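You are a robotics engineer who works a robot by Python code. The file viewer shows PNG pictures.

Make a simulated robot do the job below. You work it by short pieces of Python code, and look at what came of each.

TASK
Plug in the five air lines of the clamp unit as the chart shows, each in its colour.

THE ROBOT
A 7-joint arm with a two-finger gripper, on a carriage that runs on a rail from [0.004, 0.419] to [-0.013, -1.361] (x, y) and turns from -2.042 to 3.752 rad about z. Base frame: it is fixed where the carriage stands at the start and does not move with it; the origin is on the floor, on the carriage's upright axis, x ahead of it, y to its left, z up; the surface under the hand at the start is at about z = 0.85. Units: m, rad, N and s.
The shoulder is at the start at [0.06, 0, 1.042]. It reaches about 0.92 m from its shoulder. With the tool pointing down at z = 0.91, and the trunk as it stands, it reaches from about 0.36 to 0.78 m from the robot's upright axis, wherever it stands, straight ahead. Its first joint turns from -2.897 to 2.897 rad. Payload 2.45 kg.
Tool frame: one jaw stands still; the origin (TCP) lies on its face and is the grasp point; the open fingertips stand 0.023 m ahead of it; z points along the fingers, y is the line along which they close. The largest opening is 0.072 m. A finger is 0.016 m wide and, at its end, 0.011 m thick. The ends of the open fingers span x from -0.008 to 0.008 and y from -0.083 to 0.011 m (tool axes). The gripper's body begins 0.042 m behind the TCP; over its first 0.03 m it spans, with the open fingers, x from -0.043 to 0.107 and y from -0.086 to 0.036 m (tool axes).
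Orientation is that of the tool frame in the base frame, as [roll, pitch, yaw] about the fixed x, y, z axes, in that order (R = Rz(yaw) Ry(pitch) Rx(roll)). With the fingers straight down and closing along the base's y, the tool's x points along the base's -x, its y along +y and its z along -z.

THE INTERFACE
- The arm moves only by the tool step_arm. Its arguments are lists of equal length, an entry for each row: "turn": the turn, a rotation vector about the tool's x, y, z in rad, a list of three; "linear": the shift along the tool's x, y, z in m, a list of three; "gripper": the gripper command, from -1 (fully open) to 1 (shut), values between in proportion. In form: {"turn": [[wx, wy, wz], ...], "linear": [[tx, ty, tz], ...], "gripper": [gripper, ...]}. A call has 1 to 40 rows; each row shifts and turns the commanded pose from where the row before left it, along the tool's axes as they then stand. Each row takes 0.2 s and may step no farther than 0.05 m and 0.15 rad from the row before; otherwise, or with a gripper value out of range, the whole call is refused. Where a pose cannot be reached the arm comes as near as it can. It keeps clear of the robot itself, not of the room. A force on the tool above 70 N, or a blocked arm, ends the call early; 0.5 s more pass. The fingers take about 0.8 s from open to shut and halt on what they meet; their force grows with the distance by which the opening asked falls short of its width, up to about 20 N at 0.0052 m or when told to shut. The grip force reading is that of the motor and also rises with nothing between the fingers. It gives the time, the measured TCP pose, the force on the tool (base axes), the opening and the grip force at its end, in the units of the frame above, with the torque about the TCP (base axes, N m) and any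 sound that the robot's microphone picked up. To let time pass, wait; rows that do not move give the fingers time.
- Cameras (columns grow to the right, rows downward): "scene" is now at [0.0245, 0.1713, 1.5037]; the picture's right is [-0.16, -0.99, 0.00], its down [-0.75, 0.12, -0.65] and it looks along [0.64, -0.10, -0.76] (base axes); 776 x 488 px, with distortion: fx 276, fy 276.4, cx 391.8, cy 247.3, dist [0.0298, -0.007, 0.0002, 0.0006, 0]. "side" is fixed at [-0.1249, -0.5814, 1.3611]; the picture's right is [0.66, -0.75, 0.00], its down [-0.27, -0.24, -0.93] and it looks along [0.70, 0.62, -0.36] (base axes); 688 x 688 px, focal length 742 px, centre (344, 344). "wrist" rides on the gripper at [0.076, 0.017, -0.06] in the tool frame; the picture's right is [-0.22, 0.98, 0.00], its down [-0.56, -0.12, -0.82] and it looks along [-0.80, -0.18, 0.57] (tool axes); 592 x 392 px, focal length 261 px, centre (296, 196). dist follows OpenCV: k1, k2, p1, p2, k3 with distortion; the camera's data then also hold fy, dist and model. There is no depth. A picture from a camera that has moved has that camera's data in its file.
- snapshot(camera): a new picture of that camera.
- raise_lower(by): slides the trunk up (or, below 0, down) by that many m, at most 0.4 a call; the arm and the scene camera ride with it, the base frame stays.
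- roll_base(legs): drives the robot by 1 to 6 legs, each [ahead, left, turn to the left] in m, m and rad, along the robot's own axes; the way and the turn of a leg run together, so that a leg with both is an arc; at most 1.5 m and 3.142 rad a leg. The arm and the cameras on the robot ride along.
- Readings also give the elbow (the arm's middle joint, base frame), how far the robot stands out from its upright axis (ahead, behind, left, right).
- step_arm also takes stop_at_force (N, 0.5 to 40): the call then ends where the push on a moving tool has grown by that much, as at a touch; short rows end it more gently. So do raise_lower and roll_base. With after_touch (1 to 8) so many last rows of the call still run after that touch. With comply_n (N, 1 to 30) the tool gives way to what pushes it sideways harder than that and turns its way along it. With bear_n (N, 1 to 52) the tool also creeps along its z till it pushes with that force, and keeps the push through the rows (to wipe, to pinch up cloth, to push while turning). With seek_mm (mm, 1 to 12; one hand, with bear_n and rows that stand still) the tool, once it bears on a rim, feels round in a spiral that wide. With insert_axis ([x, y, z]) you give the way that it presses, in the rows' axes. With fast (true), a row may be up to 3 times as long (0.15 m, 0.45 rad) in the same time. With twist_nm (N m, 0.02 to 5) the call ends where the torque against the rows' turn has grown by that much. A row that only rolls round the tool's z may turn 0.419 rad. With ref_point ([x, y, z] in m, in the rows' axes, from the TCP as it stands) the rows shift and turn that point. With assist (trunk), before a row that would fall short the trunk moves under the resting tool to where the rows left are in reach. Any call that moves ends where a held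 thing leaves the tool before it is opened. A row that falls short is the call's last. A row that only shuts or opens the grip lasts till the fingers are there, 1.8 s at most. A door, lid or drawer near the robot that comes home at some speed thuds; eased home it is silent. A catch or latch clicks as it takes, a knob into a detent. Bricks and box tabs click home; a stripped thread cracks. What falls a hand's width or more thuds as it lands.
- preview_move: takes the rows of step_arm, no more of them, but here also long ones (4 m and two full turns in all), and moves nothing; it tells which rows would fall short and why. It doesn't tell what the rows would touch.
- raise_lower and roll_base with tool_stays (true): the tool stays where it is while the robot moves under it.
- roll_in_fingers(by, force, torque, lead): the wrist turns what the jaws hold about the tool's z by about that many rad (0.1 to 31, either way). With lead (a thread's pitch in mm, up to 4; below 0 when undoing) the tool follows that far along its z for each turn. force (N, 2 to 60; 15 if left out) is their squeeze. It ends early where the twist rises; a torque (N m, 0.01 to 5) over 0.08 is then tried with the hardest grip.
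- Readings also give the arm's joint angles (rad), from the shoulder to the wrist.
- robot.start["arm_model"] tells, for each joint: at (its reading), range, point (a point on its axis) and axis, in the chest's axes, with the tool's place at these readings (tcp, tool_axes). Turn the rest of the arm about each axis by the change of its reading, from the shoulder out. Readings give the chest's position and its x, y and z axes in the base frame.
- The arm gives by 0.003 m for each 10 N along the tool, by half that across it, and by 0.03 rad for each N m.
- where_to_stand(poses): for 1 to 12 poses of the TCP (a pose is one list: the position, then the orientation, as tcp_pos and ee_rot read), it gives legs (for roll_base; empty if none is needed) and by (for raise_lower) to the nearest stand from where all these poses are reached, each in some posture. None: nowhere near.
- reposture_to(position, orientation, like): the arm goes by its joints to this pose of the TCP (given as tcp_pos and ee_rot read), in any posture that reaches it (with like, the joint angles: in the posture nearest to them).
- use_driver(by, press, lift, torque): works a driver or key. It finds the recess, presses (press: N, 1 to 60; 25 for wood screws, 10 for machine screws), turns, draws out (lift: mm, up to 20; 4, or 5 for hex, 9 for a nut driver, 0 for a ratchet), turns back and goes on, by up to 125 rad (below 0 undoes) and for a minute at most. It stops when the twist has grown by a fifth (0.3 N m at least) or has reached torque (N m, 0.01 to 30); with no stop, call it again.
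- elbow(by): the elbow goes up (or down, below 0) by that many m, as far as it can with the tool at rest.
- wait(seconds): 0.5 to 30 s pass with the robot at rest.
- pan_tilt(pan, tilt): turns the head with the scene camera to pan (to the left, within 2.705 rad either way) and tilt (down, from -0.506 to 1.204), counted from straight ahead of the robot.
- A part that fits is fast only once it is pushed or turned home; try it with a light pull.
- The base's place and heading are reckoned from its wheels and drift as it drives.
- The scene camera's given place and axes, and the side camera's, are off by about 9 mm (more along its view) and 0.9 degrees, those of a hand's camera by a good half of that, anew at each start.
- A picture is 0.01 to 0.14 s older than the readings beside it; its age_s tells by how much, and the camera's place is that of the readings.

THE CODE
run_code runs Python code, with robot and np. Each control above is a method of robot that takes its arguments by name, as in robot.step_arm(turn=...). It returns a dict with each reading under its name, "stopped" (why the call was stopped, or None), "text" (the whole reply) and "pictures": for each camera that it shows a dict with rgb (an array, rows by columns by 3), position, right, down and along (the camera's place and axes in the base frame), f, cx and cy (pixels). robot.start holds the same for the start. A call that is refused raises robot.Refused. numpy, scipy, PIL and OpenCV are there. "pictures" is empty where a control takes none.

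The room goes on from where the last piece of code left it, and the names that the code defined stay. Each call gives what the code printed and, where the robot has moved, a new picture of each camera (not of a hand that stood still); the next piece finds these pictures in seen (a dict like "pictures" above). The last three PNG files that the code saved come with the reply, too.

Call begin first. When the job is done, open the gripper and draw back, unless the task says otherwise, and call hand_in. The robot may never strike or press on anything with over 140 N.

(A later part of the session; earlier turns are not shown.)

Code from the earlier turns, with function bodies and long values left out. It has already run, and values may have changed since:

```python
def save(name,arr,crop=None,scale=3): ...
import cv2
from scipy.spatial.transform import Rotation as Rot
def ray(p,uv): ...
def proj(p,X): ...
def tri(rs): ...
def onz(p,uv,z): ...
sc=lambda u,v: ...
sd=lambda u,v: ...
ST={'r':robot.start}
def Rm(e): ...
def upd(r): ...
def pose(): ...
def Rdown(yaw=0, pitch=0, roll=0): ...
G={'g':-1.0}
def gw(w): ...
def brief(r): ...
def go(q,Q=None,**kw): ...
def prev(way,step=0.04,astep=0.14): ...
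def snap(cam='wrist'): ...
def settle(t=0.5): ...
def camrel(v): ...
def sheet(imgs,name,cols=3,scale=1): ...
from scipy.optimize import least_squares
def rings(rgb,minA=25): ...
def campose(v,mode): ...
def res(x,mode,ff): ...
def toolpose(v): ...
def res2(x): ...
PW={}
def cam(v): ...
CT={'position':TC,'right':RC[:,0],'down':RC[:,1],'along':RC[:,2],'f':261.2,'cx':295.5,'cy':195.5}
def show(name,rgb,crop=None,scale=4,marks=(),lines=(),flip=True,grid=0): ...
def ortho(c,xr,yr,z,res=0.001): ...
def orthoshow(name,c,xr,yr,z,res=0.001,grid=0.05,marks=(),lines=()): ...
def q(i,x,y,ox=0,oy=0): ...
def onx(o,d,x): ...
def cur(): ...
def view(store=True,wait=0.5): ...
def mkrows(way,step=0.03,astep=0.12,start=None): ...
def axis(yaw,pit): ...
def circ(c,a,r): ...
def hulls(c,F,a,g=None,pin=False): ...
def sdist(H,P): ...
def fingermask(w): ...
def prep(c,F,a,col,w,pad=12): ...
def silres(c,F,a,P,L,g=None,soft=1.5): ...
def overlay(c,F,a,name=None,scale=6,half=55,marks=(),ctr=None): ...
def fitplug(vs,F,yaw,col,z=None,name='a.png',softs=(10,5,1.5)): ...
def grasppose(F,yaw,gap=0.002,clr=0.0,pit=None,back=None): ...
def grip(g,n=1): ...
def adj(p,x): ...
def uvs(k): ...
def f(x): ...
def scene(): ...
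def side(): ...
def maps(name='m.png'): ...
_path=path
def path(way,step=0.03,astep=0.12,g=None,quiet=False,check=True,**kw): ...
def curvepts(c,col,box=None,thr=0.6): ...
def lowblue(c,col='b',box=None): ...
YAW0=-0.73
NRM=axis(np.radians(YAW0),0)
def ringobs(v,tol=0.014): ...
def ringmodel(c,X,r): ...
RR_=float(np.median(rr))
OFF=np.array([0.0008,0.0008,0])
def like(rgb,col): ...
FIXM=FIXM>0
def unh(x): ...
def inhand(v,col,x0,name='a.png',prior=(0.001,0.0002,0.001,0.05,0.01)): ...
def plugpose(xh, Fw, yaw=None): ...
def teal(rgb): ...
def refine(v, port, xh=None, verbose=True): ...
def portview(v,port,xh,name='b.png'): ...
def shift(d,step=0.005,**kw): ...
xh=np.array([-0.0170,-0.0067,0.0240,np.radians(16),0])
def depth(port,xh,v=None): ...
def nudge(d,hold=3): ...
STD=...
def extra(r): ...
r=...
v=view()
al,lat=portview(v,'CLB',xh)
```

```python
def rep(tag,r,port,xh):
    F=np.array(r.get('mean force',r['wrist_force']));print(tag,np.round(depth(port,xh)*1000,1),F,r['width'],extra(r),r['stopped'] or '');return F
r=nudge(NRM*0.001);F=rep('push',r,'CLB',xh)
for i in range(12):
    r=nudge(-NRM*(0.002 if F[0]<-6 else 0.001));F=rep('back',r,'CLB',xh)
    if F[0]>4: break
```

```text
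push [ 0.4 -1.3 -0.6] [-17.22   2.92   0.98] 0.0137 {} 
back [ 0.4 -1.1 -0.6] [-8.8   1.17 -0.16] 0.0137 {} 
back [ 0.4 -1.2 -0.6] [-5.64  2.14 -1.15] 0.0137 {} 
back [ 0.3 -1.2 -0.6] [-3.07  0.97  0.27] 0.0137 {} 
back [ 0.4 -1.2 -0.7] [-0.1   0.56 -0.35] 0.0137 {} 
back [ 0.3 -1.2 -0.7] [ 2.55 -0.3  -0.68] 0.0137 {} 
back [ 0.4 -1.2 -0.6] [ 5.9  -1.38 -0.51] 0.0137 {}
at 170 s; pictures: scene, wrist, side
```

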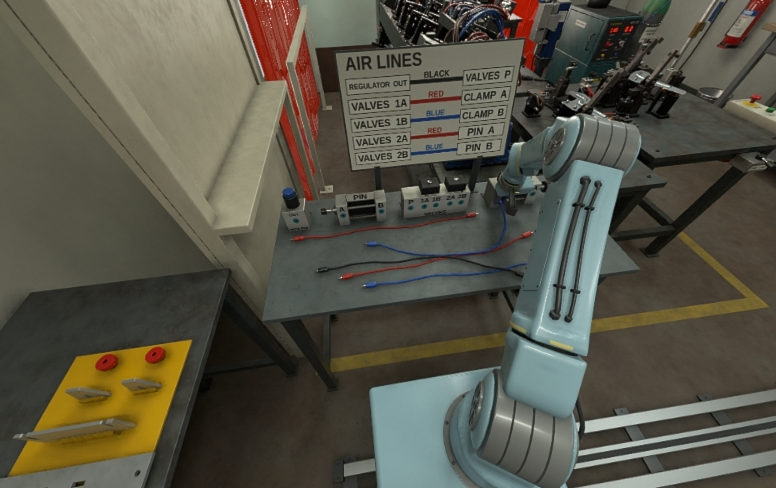

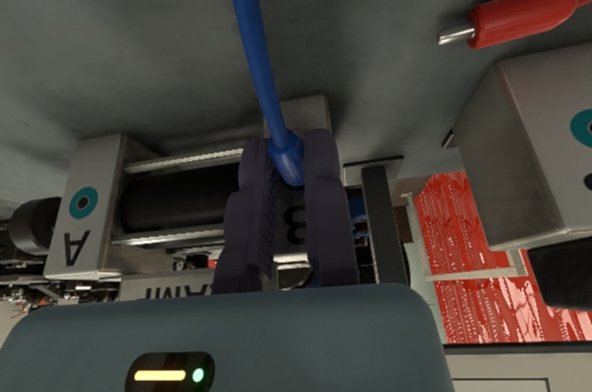

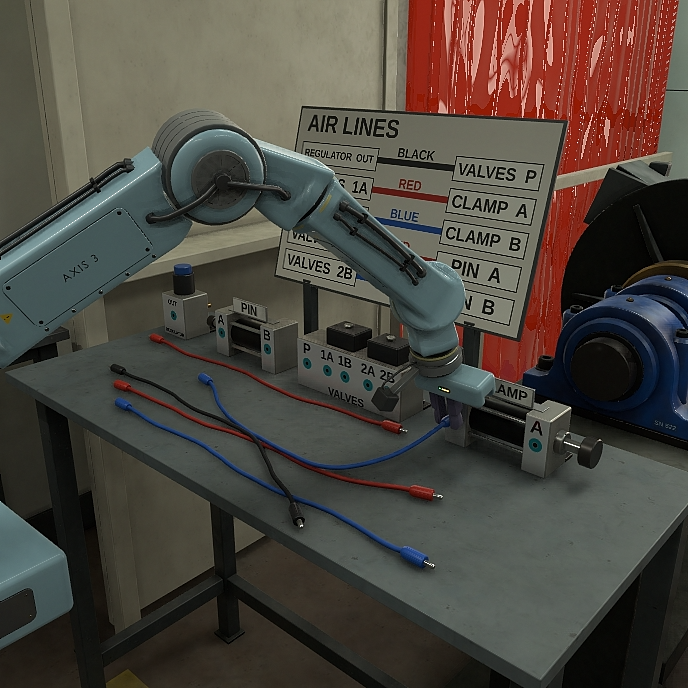

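```python
def release(w=0.0205):
    grip(gw(w),1)
    p,R=cur();y=R[:,1];z=R[:,2]
    return path([(p+y*0.002,R),(p+y*0.002-z*0.02,R),(p+y*0.002-z*0.05+[-0.01,0,0],R)],step=0.006,check=False,stop_at_force=6)
r=nudge(NRM*0.002);rep('relax',r,'CLB',xh)
release()
go([0.62,-0.12,0.97],Rdown(YAW0,5));v=view()
show('a.png',v['pic']['rgb'],(300,80,460,240),6)
path([([0.58,0.1,1.0],Rdown(30,16)),([0.56,0.33,0.93],Rdown(70,16))],g=gw(0.03));v=view()
maps()
```

```text
relax [ 0.3 -1.1 -0.7] [ 2.74 -0.36 -0.42] 0.0137 {} 
t 171.2 p [0.6671, -0.0679, 0.9125] e [-3.141, 0.284, 3.134] F [0.9, 1.3, 0.2] w 0.0205 ff 0.0 stop: None | mean force: [0.63, 0.34, -0.41] ; joints allow a turn about the tool's z of: [4.712, -2.793]
t 174.0 p [0.6421, -0.0656, 0.9609] e [-3.141, 0.284, 3.134] F [0.0, -0.1, -0.3] w 0.0205 ff 0.0 stop: None | joints allow a turn about the tool's z of: [4.887, -2.793]
t 174.8 p [0.6205, -0.1209, 0.9706] e [-3.14, 0.083, 3.126] F [-0.1, -0.2, 0.0] w 0.0205 ff 0.1 stop: None | joints allow a turn about the tool's z of: [5.411, -2.618]
t 179.2 p [0.5614, 0.3294, 0.9281] e [-3.14, 0.281, -1.918] F [0.9, -0.2, -0.4] w 0.0297 ff 0.1 stop: None | joints allow a turn about the tool's z of: [6.283, -2.618]
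at 180 s; pictures: scene, wrist, side, a.png, m.png
```

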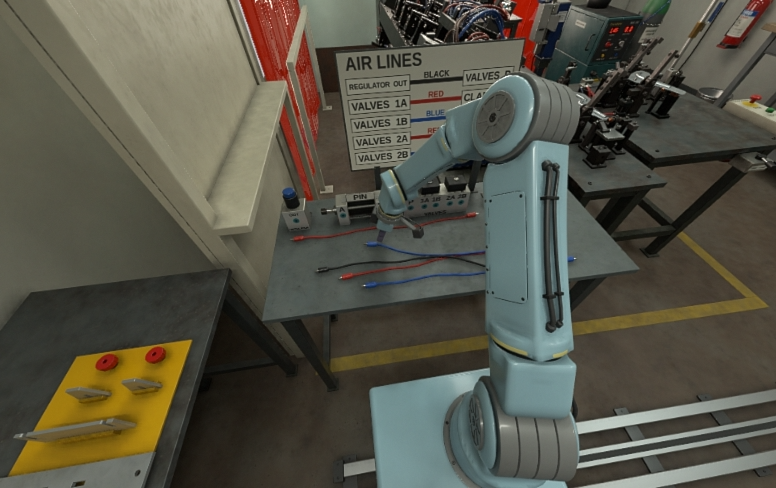

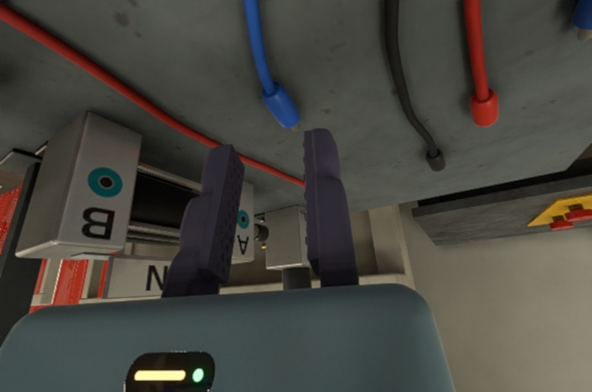

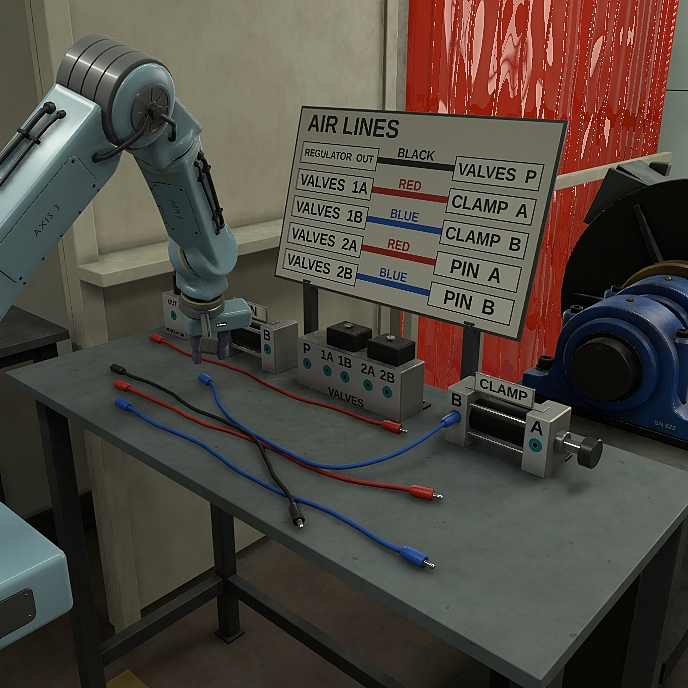

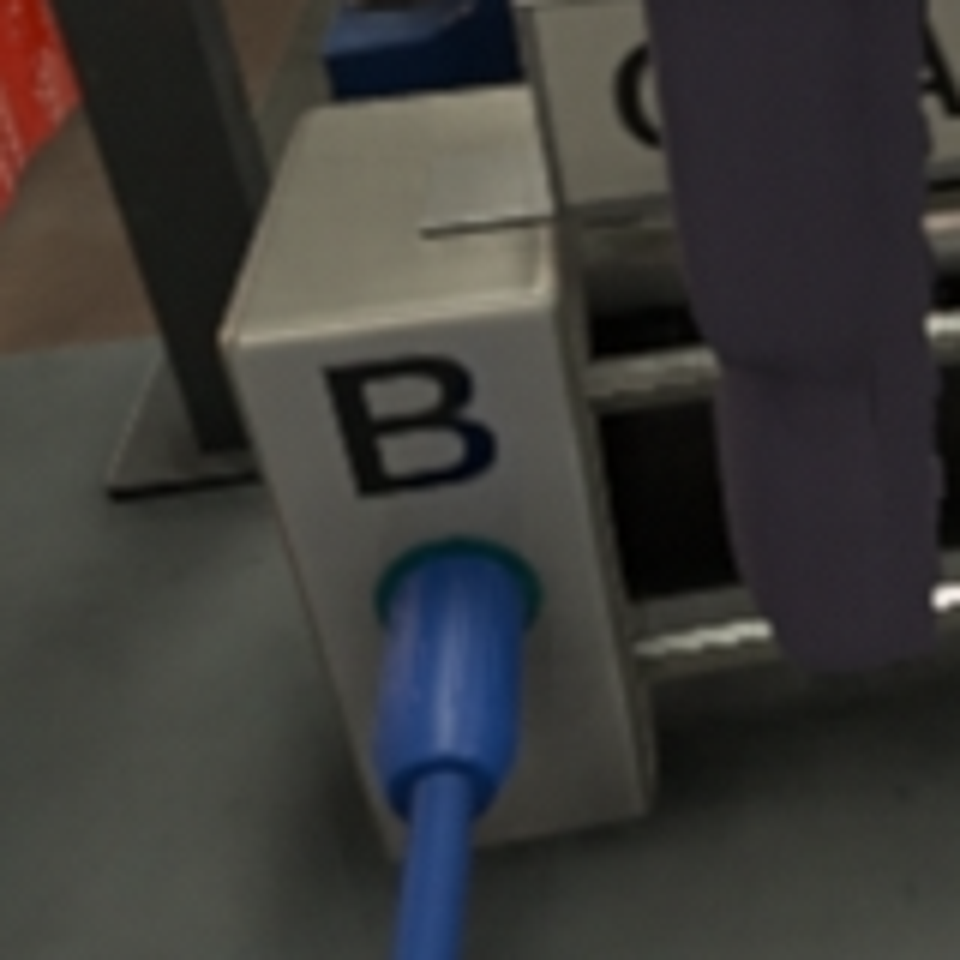

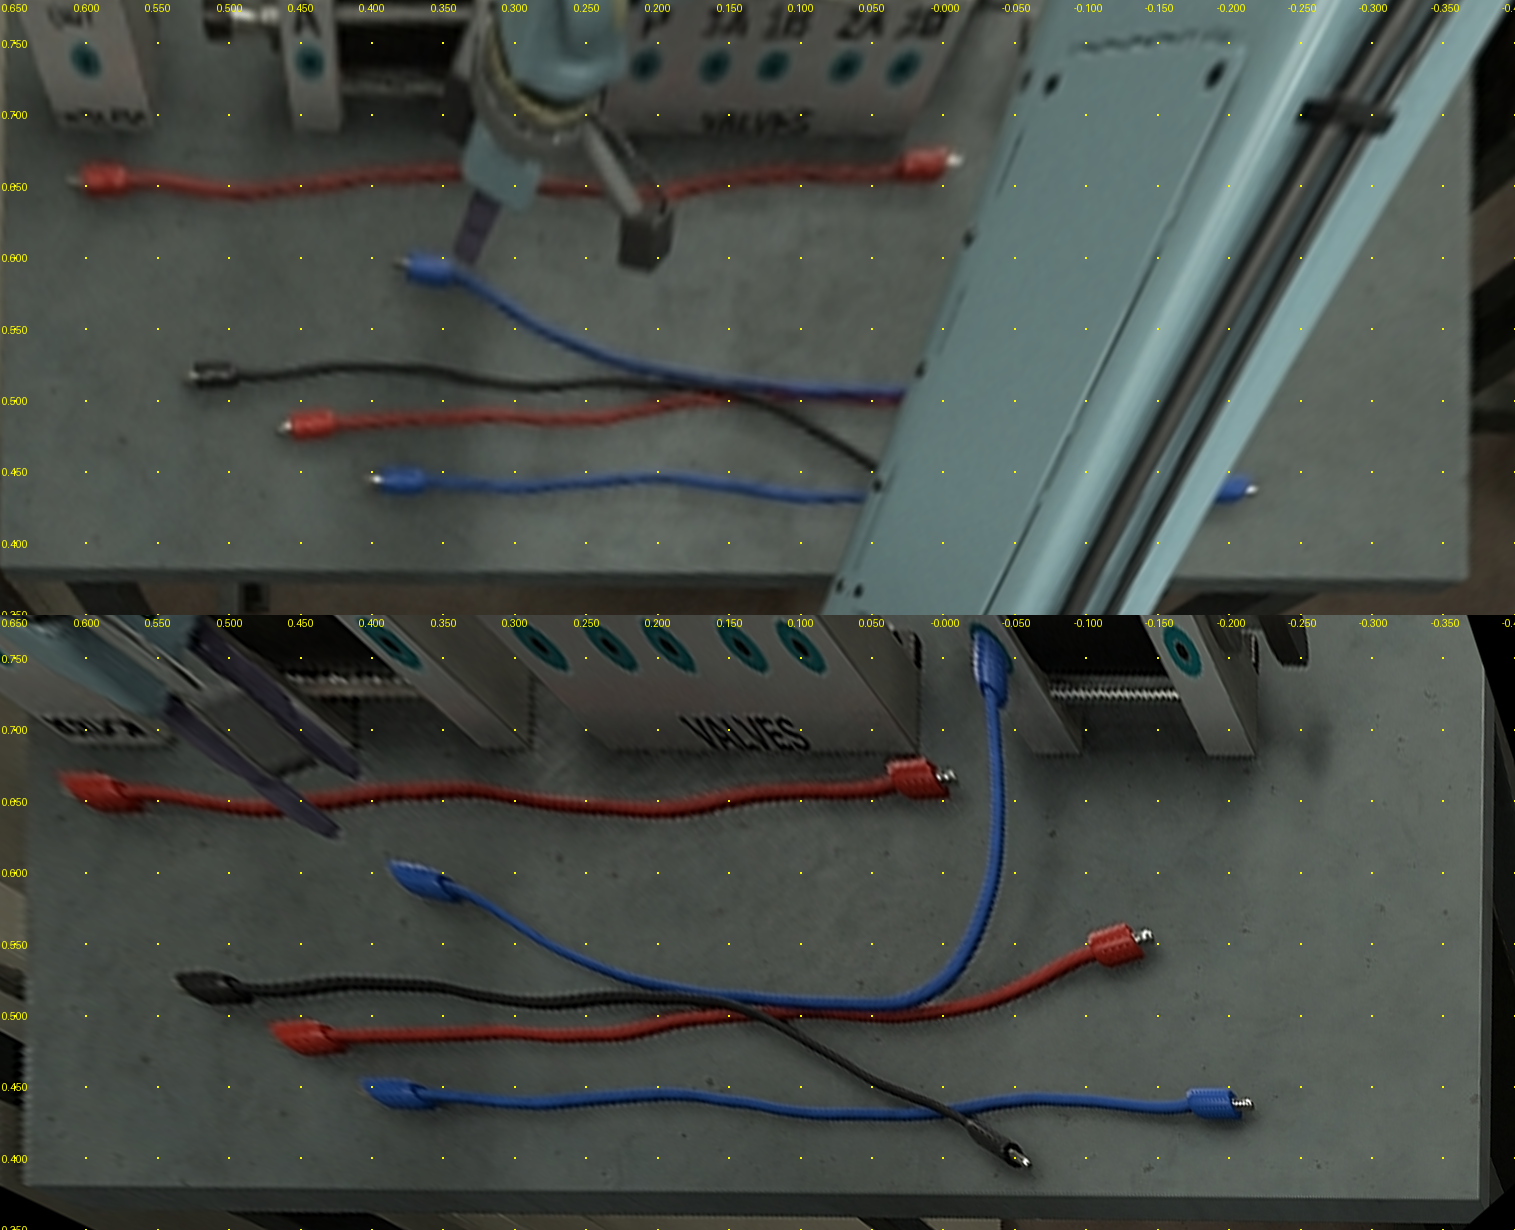

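```python
def fitplug(vs,F,yaw,col,z=0.8563,name='a.png',softs=(12,5,1.5)):
    cs=[cam(v) for v in vs];x=np.array([F[0],F[1],np.radians(yaw)])
    un=lambda x:(np.array([x[0],x[1],z]),axis(x[2],0))
    for soft in softs:
        D=[]
        for c,v in zip(cs,vs):
            P,L=prep(c,*un(x),col,v['w'],pad=max(5,soft*2))
            if soft<3:
                Hs=hulls(c,*un(x));k=~((sdist(Hs[1],P)<7)&(sdist(Hs[0],P)>-4));P=P[k];L=L[k]
            D.append((P,L))
        f=lambda x:np.concatenate([silres(c,*un(x),*d,None,soft) for c,d in zip(cs,D)])
        so=least_squares(f,x,x_scale=[1e-3,1e-3,.03],max_nfev=30);x=so.x
    F,a=un(x);print('plug',F,'yaw %.1f cost %.1f'%(np.degrees(x[2]),so.cost))
    if name: sheet([overlay(c,F,a,scale=5) for c in cs],name,len(cs))
    return F,np.degrees(x[2])
def hover(F,yaw,col,h=0.035,w=0.028,fwd=0.0,name='a.png'):
    p,R=grasppose(F,yaw);go(p+[0,0,h]+axis(np.radians(yaw),0)*fwd,R,g=gw(w),step=0.015,quiet=True);v=view()
    return fitplug([v],F,yaw,col,name=name)
Fp,yp=fitplug([v],(0.596,0.374),80,'b',name='a.png')
Fp,yp=hover(Fp,yp,'b',h=0.03,fwd=0.01,name='b.png')
```

```text
plug [0.5933 0.3759 0.8563] yaw 79.4 cost 12.0
plug [0.5929 0.3767 0.8563] yaw 77.9 cost 54.3
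at 181 s; pictures: scene, wrist, side, a.png, b.png
```

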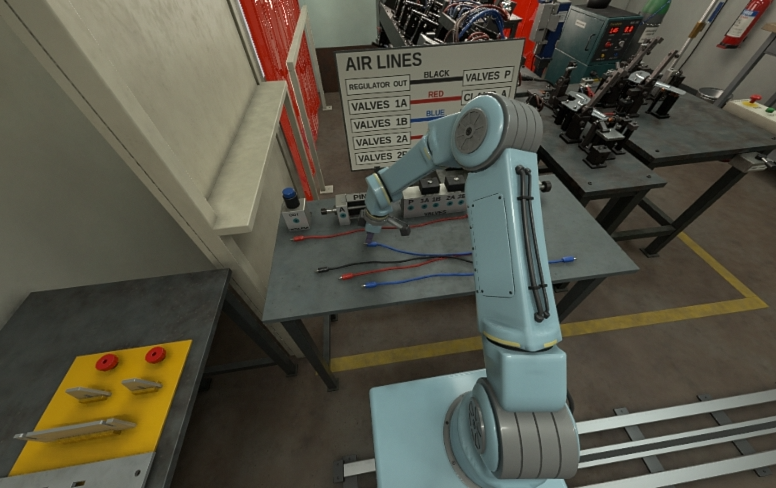

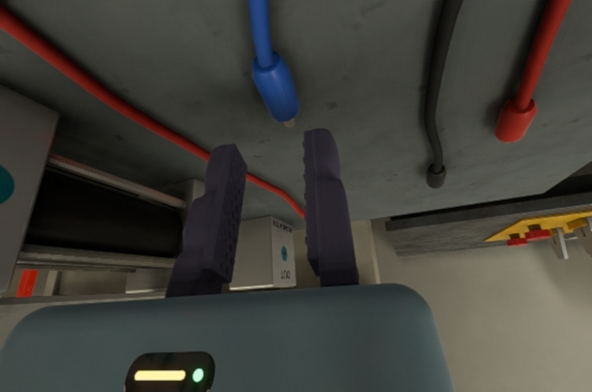

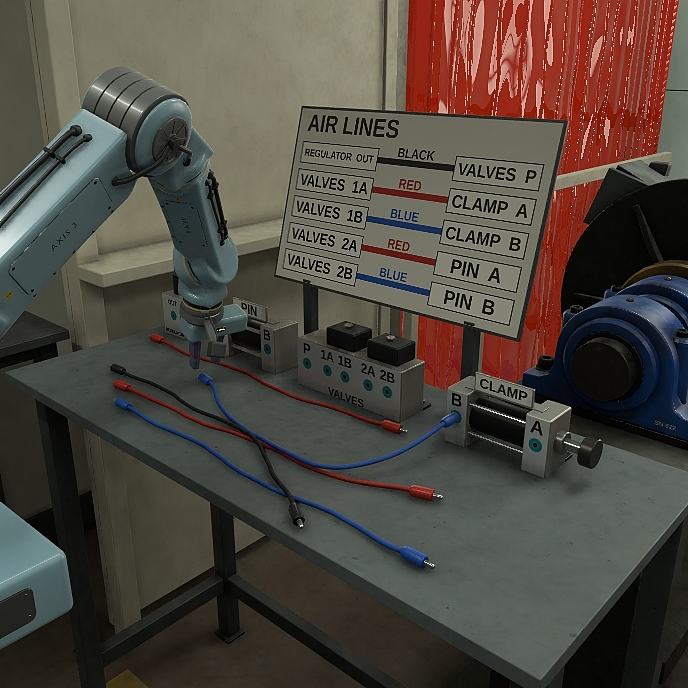

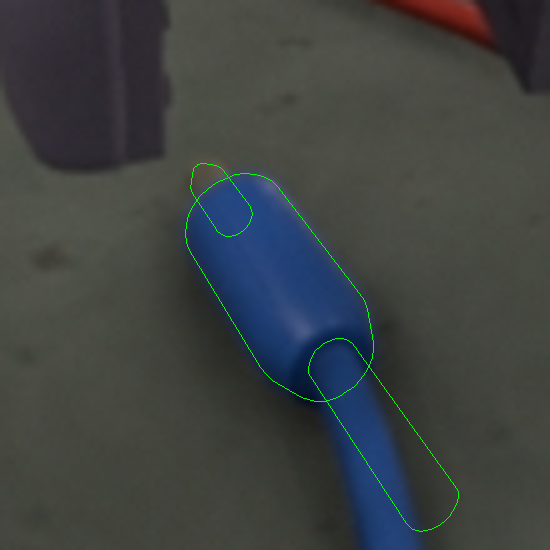

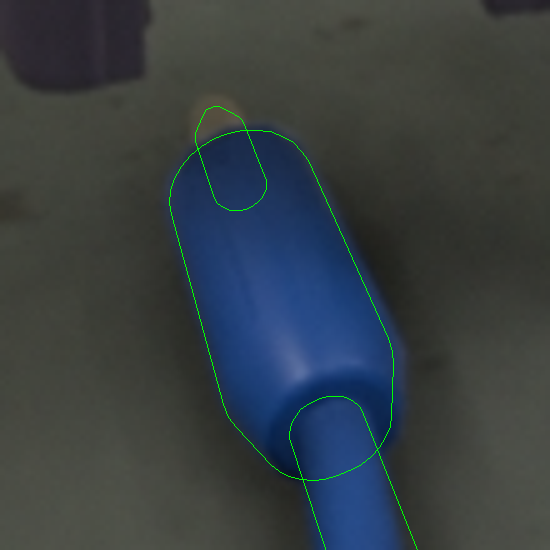

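```python
def descend(F,yaw,gap=0.002,pit=None,back=None):
    p,R=grasppose(F,yaw,gap=gap,pit=pit,back=back)
    go(p+[0,0,0.018],R,step=0.008,quiet=True);view()
    r=go(p+[0,0,0.004],R,step=0.005,stop_at_force=4,quiet=True)
    if r['stopped']: return False
    v=view();print('before touch',(toolpose(v)[0]-p)*1000)
    r=_path([(p+[0,0,-0.004],R)],0.0008,0.12,None,True,stop_at_force=2.0);v=view();e=toolpose(v)[0]-p;print('at touch',e*1000)
    return abs(e[2])<0.002
def closeon(F,col,name='a.png'):
    grip(1.0);v=view();p,R=toolpose(v)
    Ft=R.T@(F-p);a=R.T@axis(np.arctan2(-R[1,0],-R[0,0]),0)
    x=np.array([Ft[0],-0.0068,Ft[2],np.arctan2(a[2],-a[0]),0]);print('expected in hand',x[:3],np.degrees(x[3]))
    x2=inhand(v,col,x,name) if col!='k' else None
    if col=='k': overlay(dict(CT,rgb=v['pic']['rgb']),*unh(x),name,scale=7,ctr=(285,145))
    return x,x2,v
if descend(Fp,78.5): xe,xf,vg=closeon(Fp,'b')
```

```text
before touch [-0.3956  0.8162  3.4449]
t 186.1 p [0.5785, 0.356, 0.8746] e [-3.137, 0.279, -1.765] F [0.0, 1.4, 0.5] w 0.0279 ff 0.1 stop: stopped in row 8: the force on the tool changed by as much as was asked; the commanded pose now lies on the row's line, as far along as the tool got | joints allow a turn about the tool's z of: [5.76, -2.443] ; stopped in row 8: the force on the tool changed by as much as was asked; the commanded pose now lies on the row's line, as far along as the tool got
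at touch [-0.7661  0.5945  0.4428]
t 187.4 p [0.5785, 0.3559, 0.8747] e [3.14, 0.28, -1.775] F [-0.5, 0.8, -0.1] w 0.0136 ff 19.7 stop: None | mean force: [0.26, -0.21, 0.05] ; joints allow a turn about the tool's z of: [5.76, -2.443]
expected in hand [-0.0172 -0.0068  0.0242] 16.022271711402563
in hand F [-0.017  -0.0067  0.024 ] pitch 16.0 yaw 0.1 cost 16.7
at 188 s; pictures: scene, wrist, side, a.png
```

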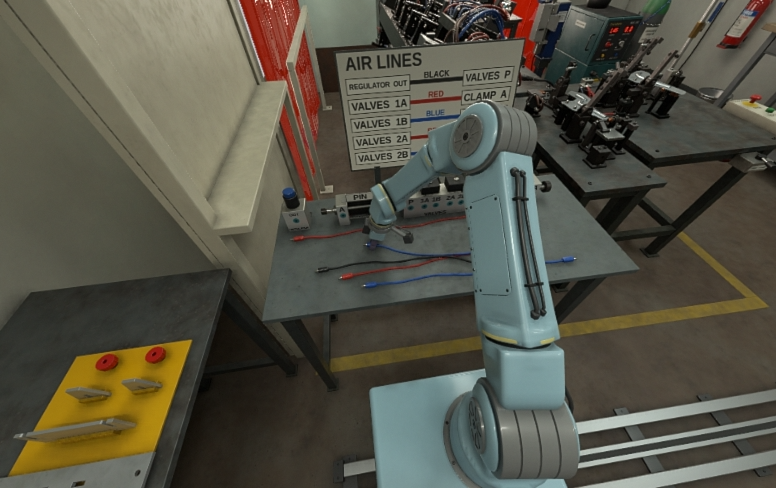

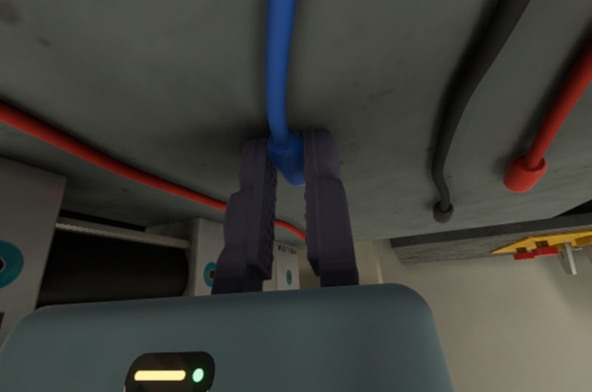

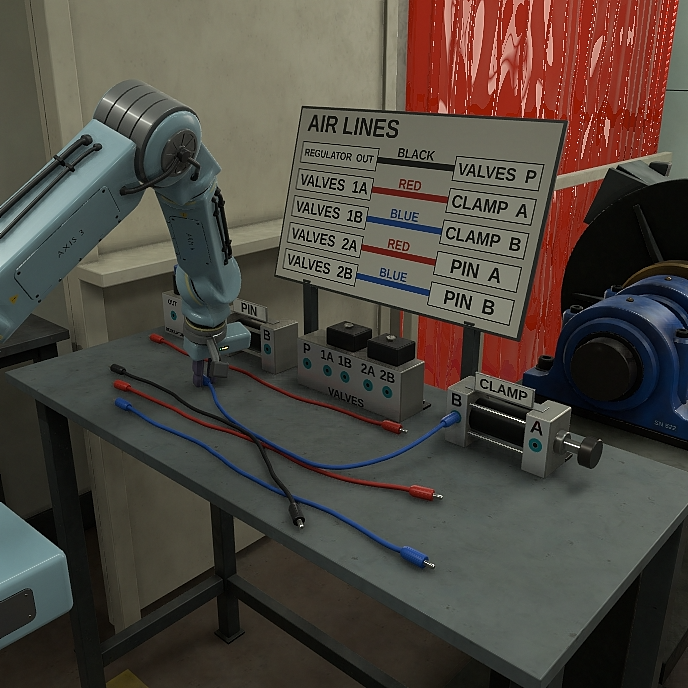

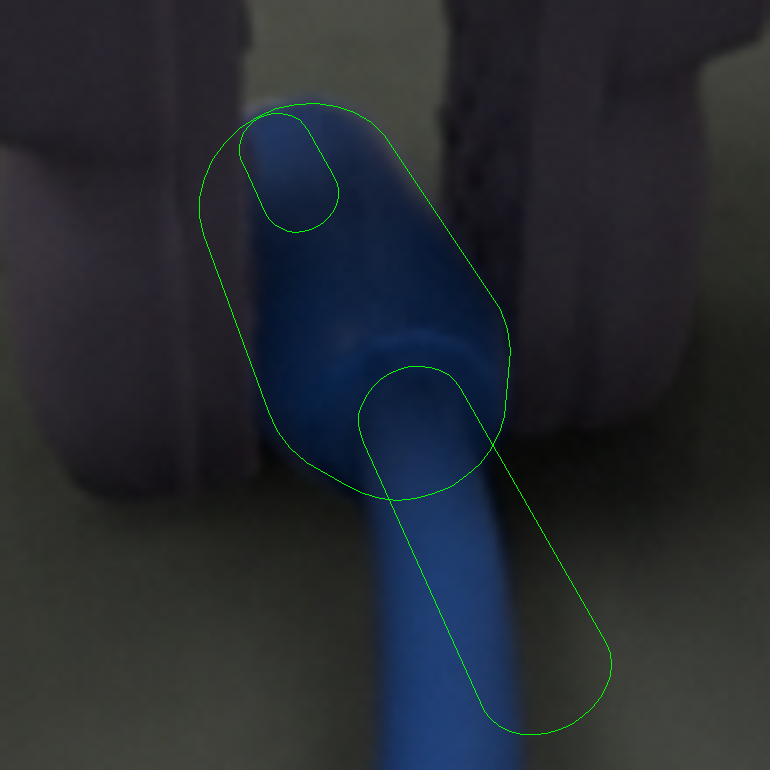

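```python
xh=xf.copy()
p,R=cur()
path([(p+[0,0,0.04],R),([0.565,0.29,1.03],Rdown(55,16)),([0.57,0.19,1.03],Rdown(15,16)),([0.61,0.145,0.96],Rdown(YAW0,16))],step=0.012)
v=view();inhand(v,'b',xh,name=None)
for k,x,y,A in ringobs(v): print(k,onz(cam(v),(x,y),PW[k][2])-PW[k])
maps()
```

```text
t 195.0 p [0.6095, 0.1443, 0.9606] e [3.14, 0.279, 3.128] F [-0.4, 0.3, 0.3] w 0.0136 ff 20.1 stop: None | joints allow a turn about the tool's z of: [4.538, -3.491]
in hand F [-0.0157 -0.0066  0.0233] pitch 15.9 yaw 0.1 cost 53.6
P [-0.0007 -0.0003  0.    ]
1A [-0.0006 -0.0003  0.    ]
2B [-0.0007 -0.0004  0.    ]
at 196 s; pictures: scene, wrist, side, m.png
```

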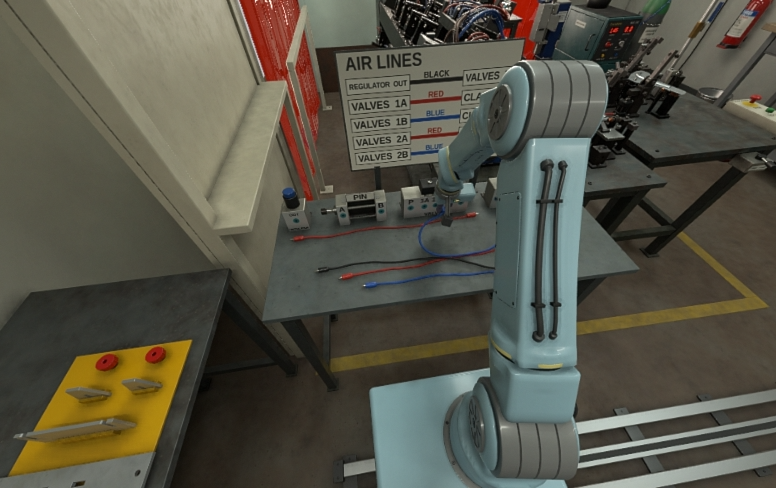

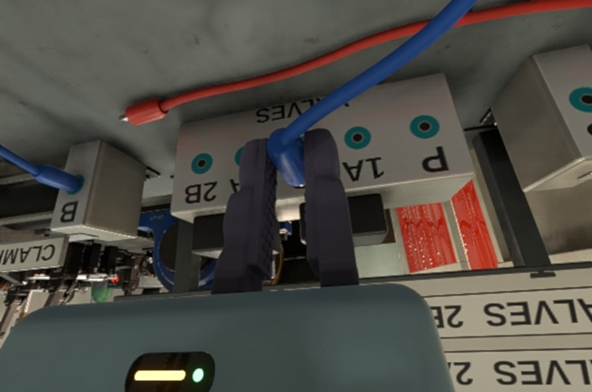

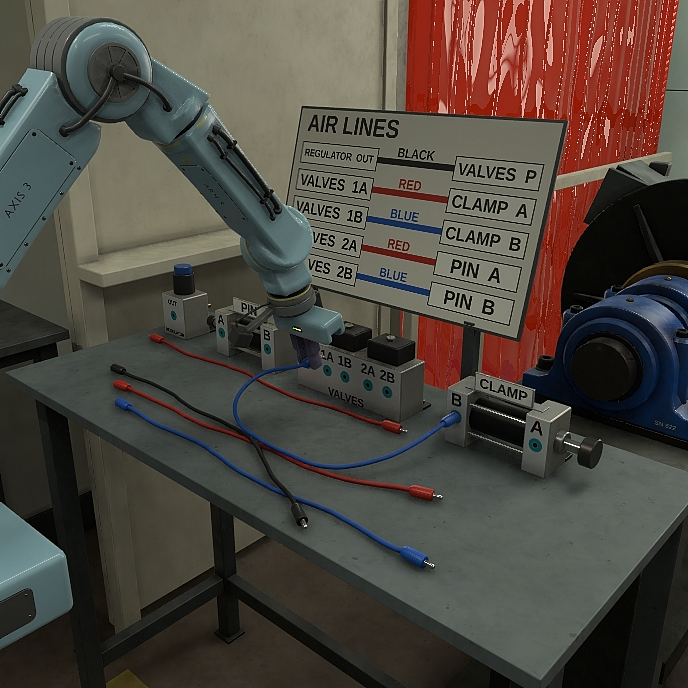

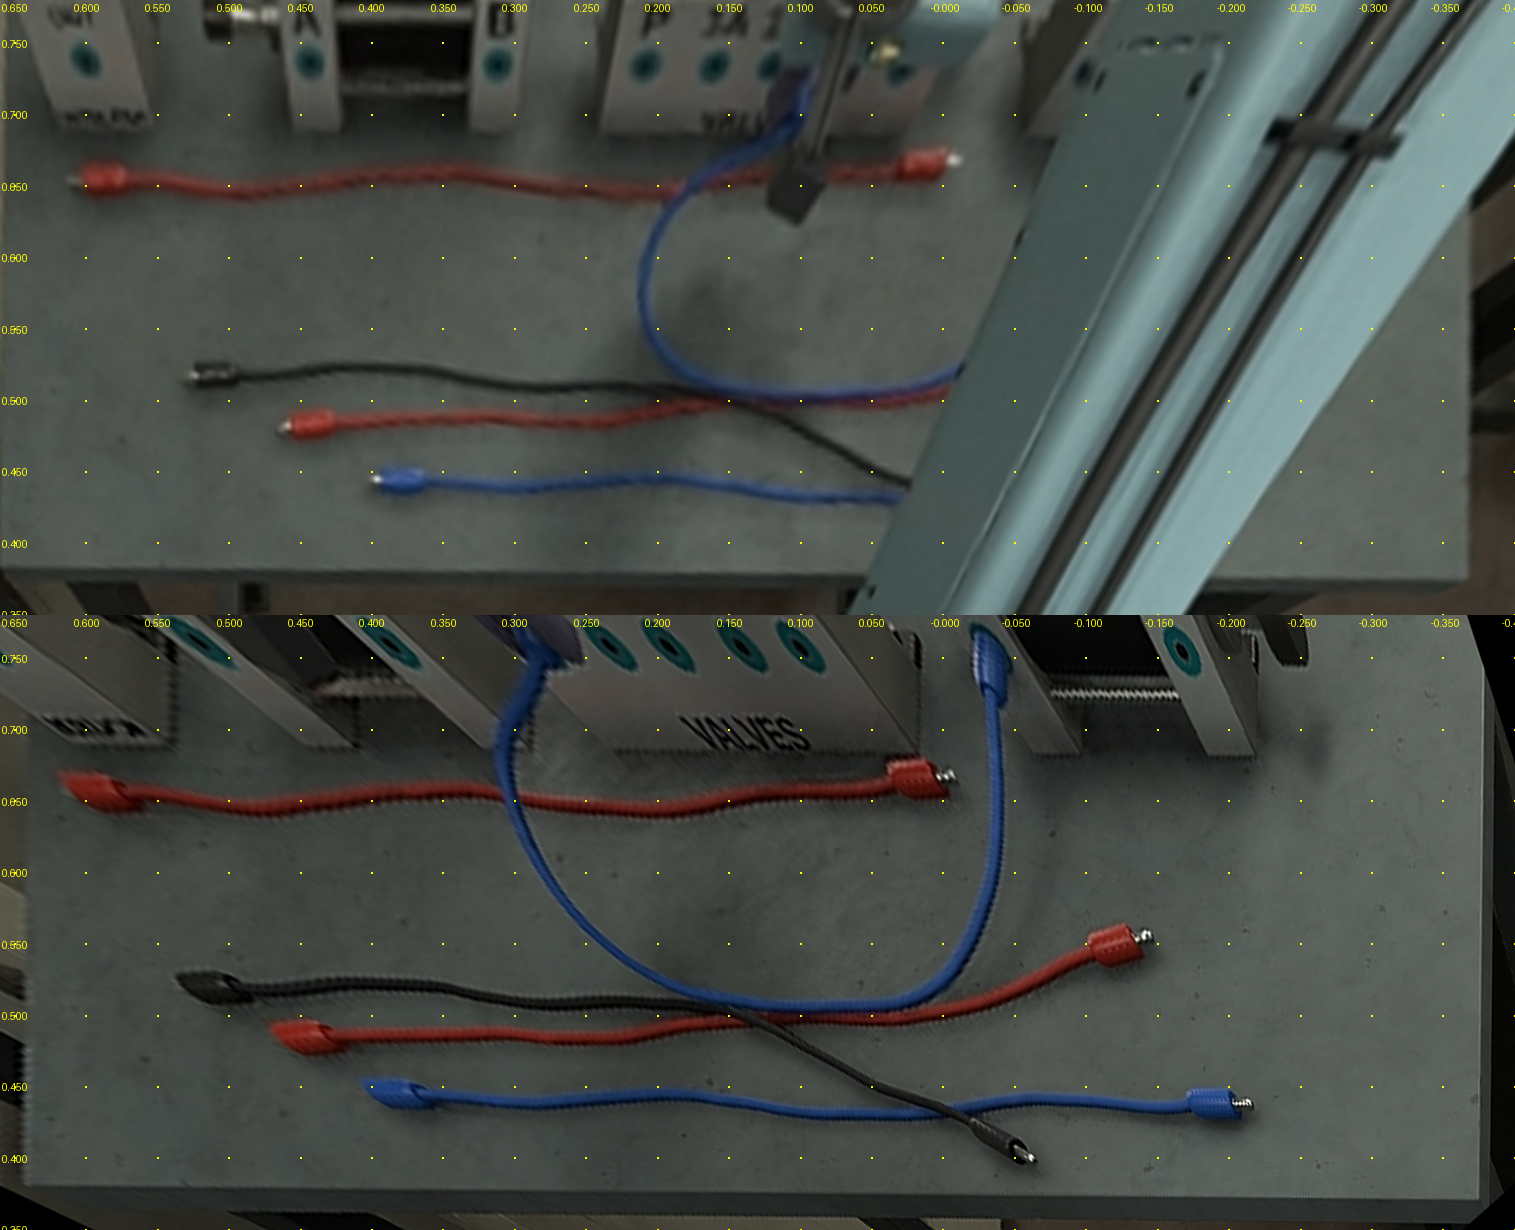

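```python
OFF=np.array([0.0,0.0,0.0])
def align(port,xh,tol=0.0005):
    p,R=plugpose(xh,PW[port]+OFF-NRM*0.024)
    path([(p+[-0.008,0,0.012],R),(p,R)],step=0.008,quiet=True,stop_at_force=5);v=view()
    al,lat=portview(v,port,xh,'a.png')
    shift(-lat+NRM*(-0.0065-al),quiet=True);v=view();al,lat=portview(v,port,xh)
    for i in range(3):
        if np.linalg.norm(lat)<tol: break
        shift(-lat*0.8,quiet=True);v=view();al,lat=portview(v,port,xh)
    return al,lat
al,lat=align('1B',xh)
```

```text
pose correction [ 0.0001 -0.0006  0.0002 -0.0001  0.0002 -0.0001] rings ['P', '1A', '2B']
tip - port: along -0.0117 lateral [0.0004 0.0003] axis [ 0.9999 -0.0111 -0.0011]
pose correction [ 0.0001 -0.0012  0.0004 -0.     -0.0003  0.0003] rings ['P', '1A', '2B']
tip - port: along -0.0068 lateral [ 0.0003 -0.0004] axis [ 0.9999 -0.0112 -0.0004]
at 200 s; pictures: scene, wrist, side, a.png, b.png
```

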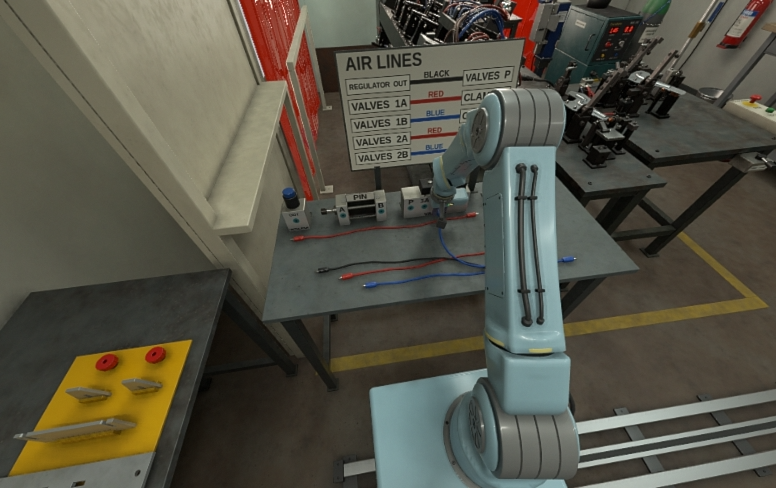

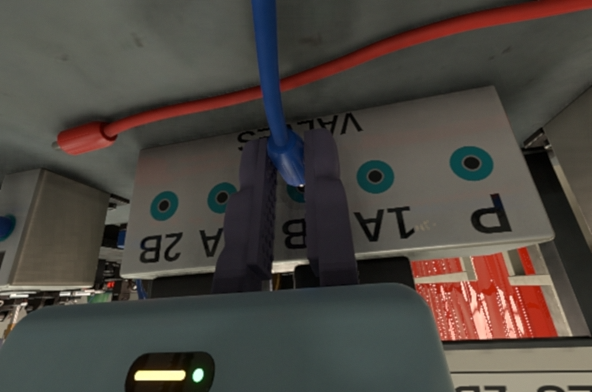

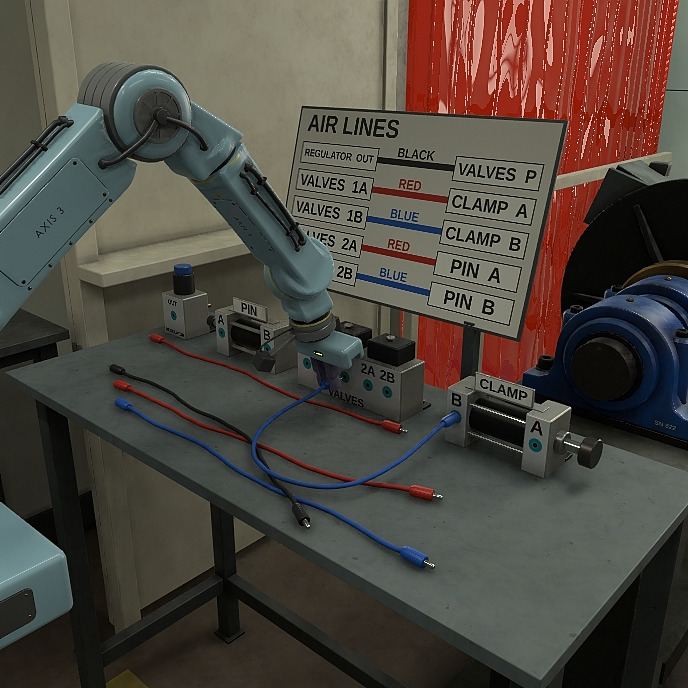

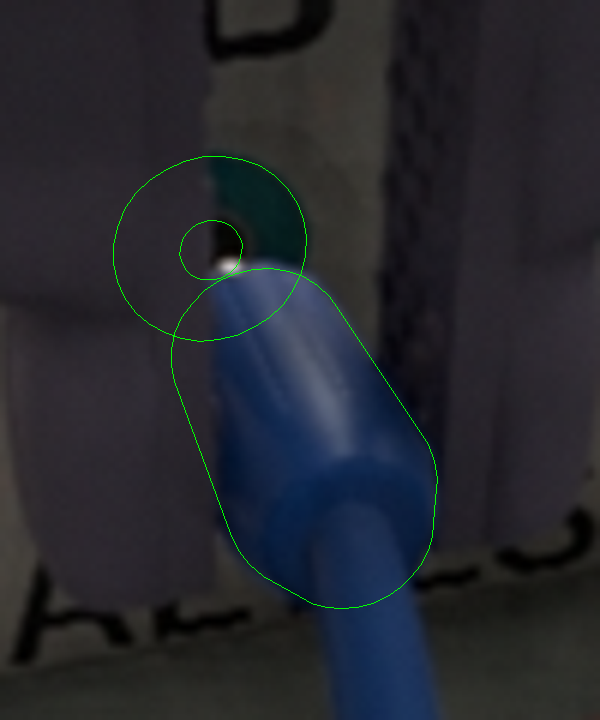

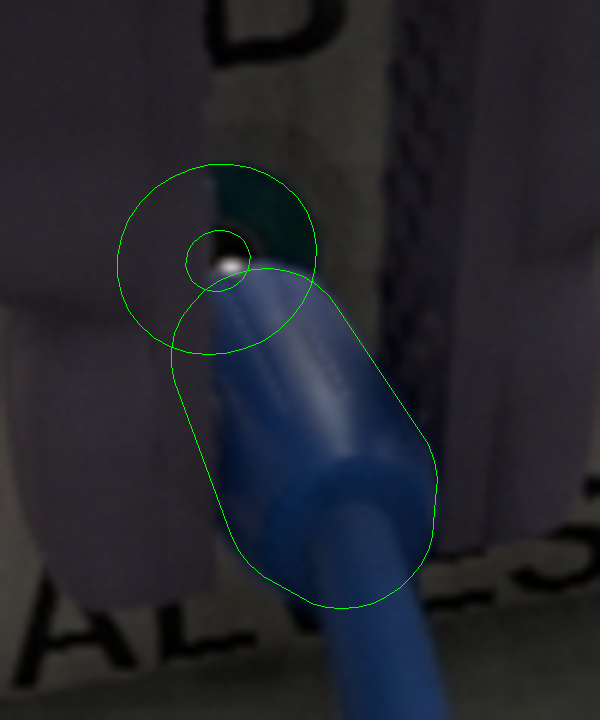

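```python
def pushin(port,xh,al,lat,fmax=21):
    r=shift(-lat*0.7+NRM*(-al-0.002),step=0.002,stop_at_force=4,quiet=True)
    if r['stopped']: return False
    snapped=False;dprev=None
    for i in range(34):
        r=nudge(NRM*0.001,hold=2);F=rep('in',r,port,xh);d=depth(port,xh)[0]
        if r['stopped']: return False
        if 'heard' in r and 'snap' in str(r['heard']): snapped=True
        if not snapped and d<-0.0095 and F[0]<-6: print('on the rim');return False
        if snapped and F[0]<-15.5: break
        if F[0]<-fmax: break
    if not snapped: print('no snap');return False
    d0=depth(port,xh)[0]
    for i in range(14):
        r=nudge(-NRM*(0.002 if F[0]<-6 else 0.001),hold=2);F=rep('back',r,port,xh)
        if F[0]>4.5: break
    moved=d0-depth(port,xh)[0];print('moved under pull',moved)
    r=nudge(NRM*0.002);rep('relax',r,port,xh)
    return F[0]>4.5 and moved<0.002
ok=pushin('1B',xh,al,lat);print(ok)
v=view();portview(v,'1B',xh)
```

```text
in [-11.6   0.7   0.2] [ 0.13 -0.08 -0.1 ] 0.0136 {} 
in [-10.5   0.9   0.9] [-0.35  0.31  0.23] 0.0136 {} 
in [-10.1  -0.    0.2] [-0.67  0.97 -1.25] 0.0136 {} 
in [-9.6 -0.   0.2] [-2.27  0.94 -0.39] 0.0136 {} 
in [-8.3  0.  -0.7] [-3.72  0.9  -0.31] 0.0136 {} 
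in [-8.3 -2.1 -0.3] [-4.67  1.14  1.79] 0.0136 {} 
in [-5.4  0.5 -0.8] [-3.36  1.33 -0.46] 0.0136 {} 
in [-5.9  1.4  0. ] [-5.44  1.34  1.85] 0.0136 {} 
in [-5.4  1.6  0.1] [-6.84 -0.15  1.96] 0.0136 {} 
in [-4.9  0.4 -0.6] [-8.01  1.53  0.21] 0.0136 {} 
in [-4.4  0.2 -0.3] [-10.28   2.17   0.41] 0.0136 {} 
in [-4.   0.2 -0.3] [-11.55   1.08   1.53] 0.0136 {} 
in [-3.5  0.7 -0.3] [-12.89   0.02   0.94] 0.0136 {} 
in [-2.8  0.6  0.1] [-12.06   0.23   2.08] 0.0136 {} 
in [-0.3  0.3 -0.2] [-9.65  1.84  2.15] 0.0136 {'heard': 'snap'} 
in [-0.1  0.3 -0.4] [-10.95   1.65   0.39] 0.0136 {} 
in [-0.   0.3 -0.3] [-15.22   0.31   0.58] 0.0136 {} 
in [ 0.   0.3 -0.3] [-18.33   0.64   0.73] 0.0136 {} 
back [ 0.   0.4 -0.3] [-12.79   0.96  -0.08] 0.0136 {} 
back [-0.1  0.2 -0.4] [-6.4   1.24  0.2 ] 0.0136 {} 
back [-0.   0.3 -0.3] [-0.56  0.08 -0.08] 0.0136 {} 
back [ 0.1  0.4 -0.4] [ 2.89 -0.22 -0.47] 0.0136 {} 
back [-0.   0.3 -0.5] [ 5.51  0.65 -0.19] 0.0136 {} 
moved under pull 4.9379289402822496e-05
relax [-0.   0.4 -0.4] [ 3.09  0.21 -0.01] 0.0136 {} 
True
pose correction [ 0.0001 -0.0015  0.     -0.      0.     -0.0001] rings ['P', '1A', '2A', '2B']
tip - port: along 0.0122 lateral [-0.0004 -0.0001] axis [ 1.     -0.0089  0.0025]
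at 219 s; pictures: scene, wrist, side, b.png
```

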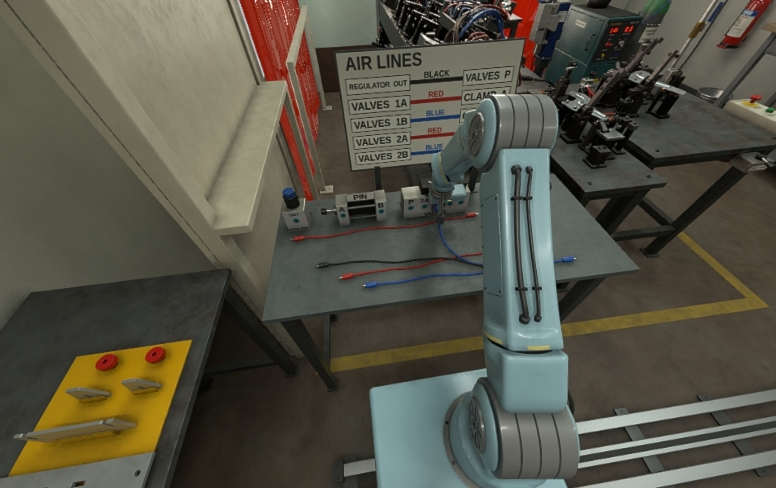

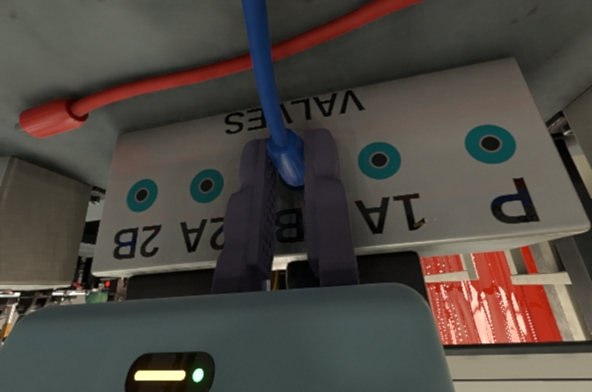

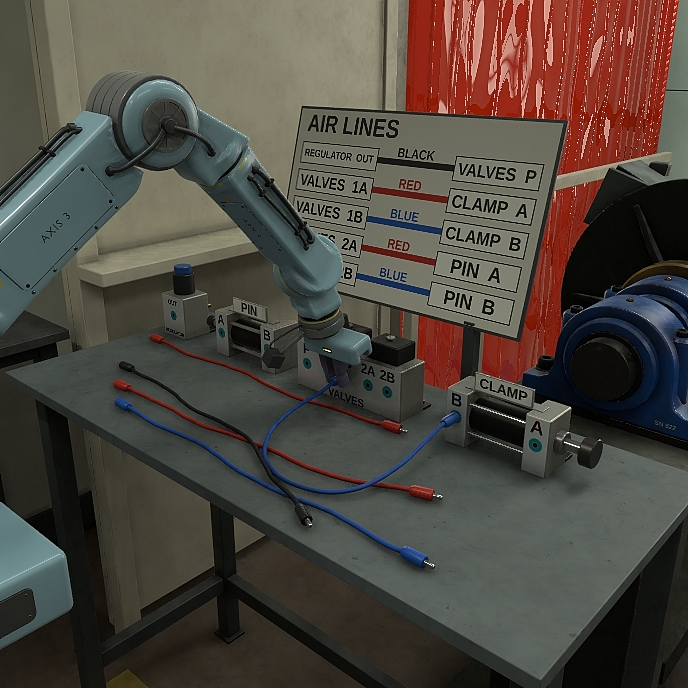

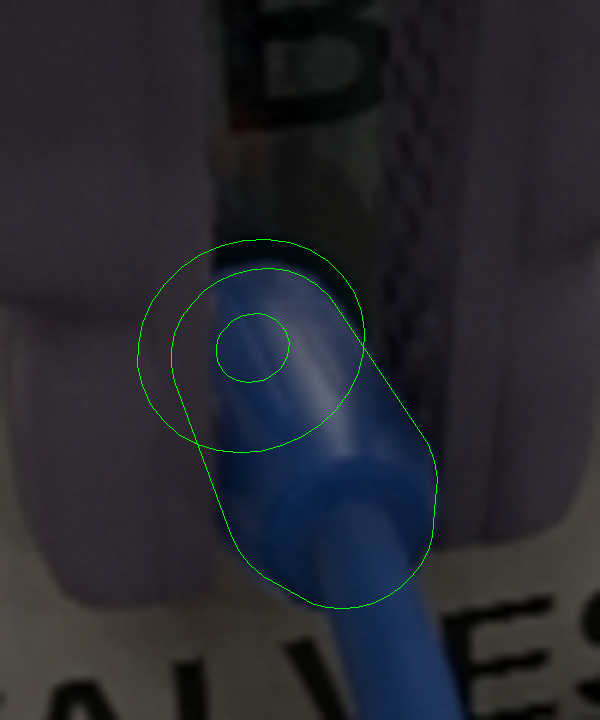

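```python
release()
go([0.57,0.16,0.99],Rdown(YAW0,5),g=gw(0.06));v=view()
show('a.png',v['pic']['rgb'],None,2)
path([([0.58,0.40,0.98],Rdown(YAW0,5))]);VL=[view()]
path([([0.58,0.52,0.96],Rdown(YAW0,10))]);VL.append(view())
maps()
```

```text
t 219.6 p [0.6687, 0.1423, 0.9121] e [3.139, 0.283, 3.131] F [0.4, 0.6, -0.1] w 0.0202 ff 0.0 stop: None | mean force: [1.51, 0.66, -0.1] ; joints allow a turn about the tool's z of: [4.363, -3.491]
t 222.4 p [0.6458, 0.1444, 0.9593] e [3.139, 0.282, 3.131] F [0.8, 0.5, 0.8] w 0.0202 ff 0.2 stop: None | joints allow a turn about the tool's z of: [4.538, -3.491]
t 223.5 p [0.5685, 0.1606, 0.9911] e [-3.133, 0.089, 3.128] F [0.3, 0.2, -0.2] w 0.0596 ff 0.1 stop: None | joints allow a turn about the tool's z of: [5.411, -3.316]
t 226.2 p [0.579, 0.4007, 0.9789] e [-3.141, 0.087, 3.125] F [-0.6, -0.5, 0.5] w 0.0596 ff 0.0 stop: None | joints allow a turn about the tool's z of: [4.712, -3.665]
t 227.9 p [0.5798, 0.5181, 0.9623] e [3.141, 0.174, 3.131] F [-0.3, -0.9, 0.2] w 0.0596 ff 0.0 stop: None | joints allow a turn about the tool's z of: [4.363, -3.84]
at 228 s; pictures: scene, wrist, side, a.png, m.png
```

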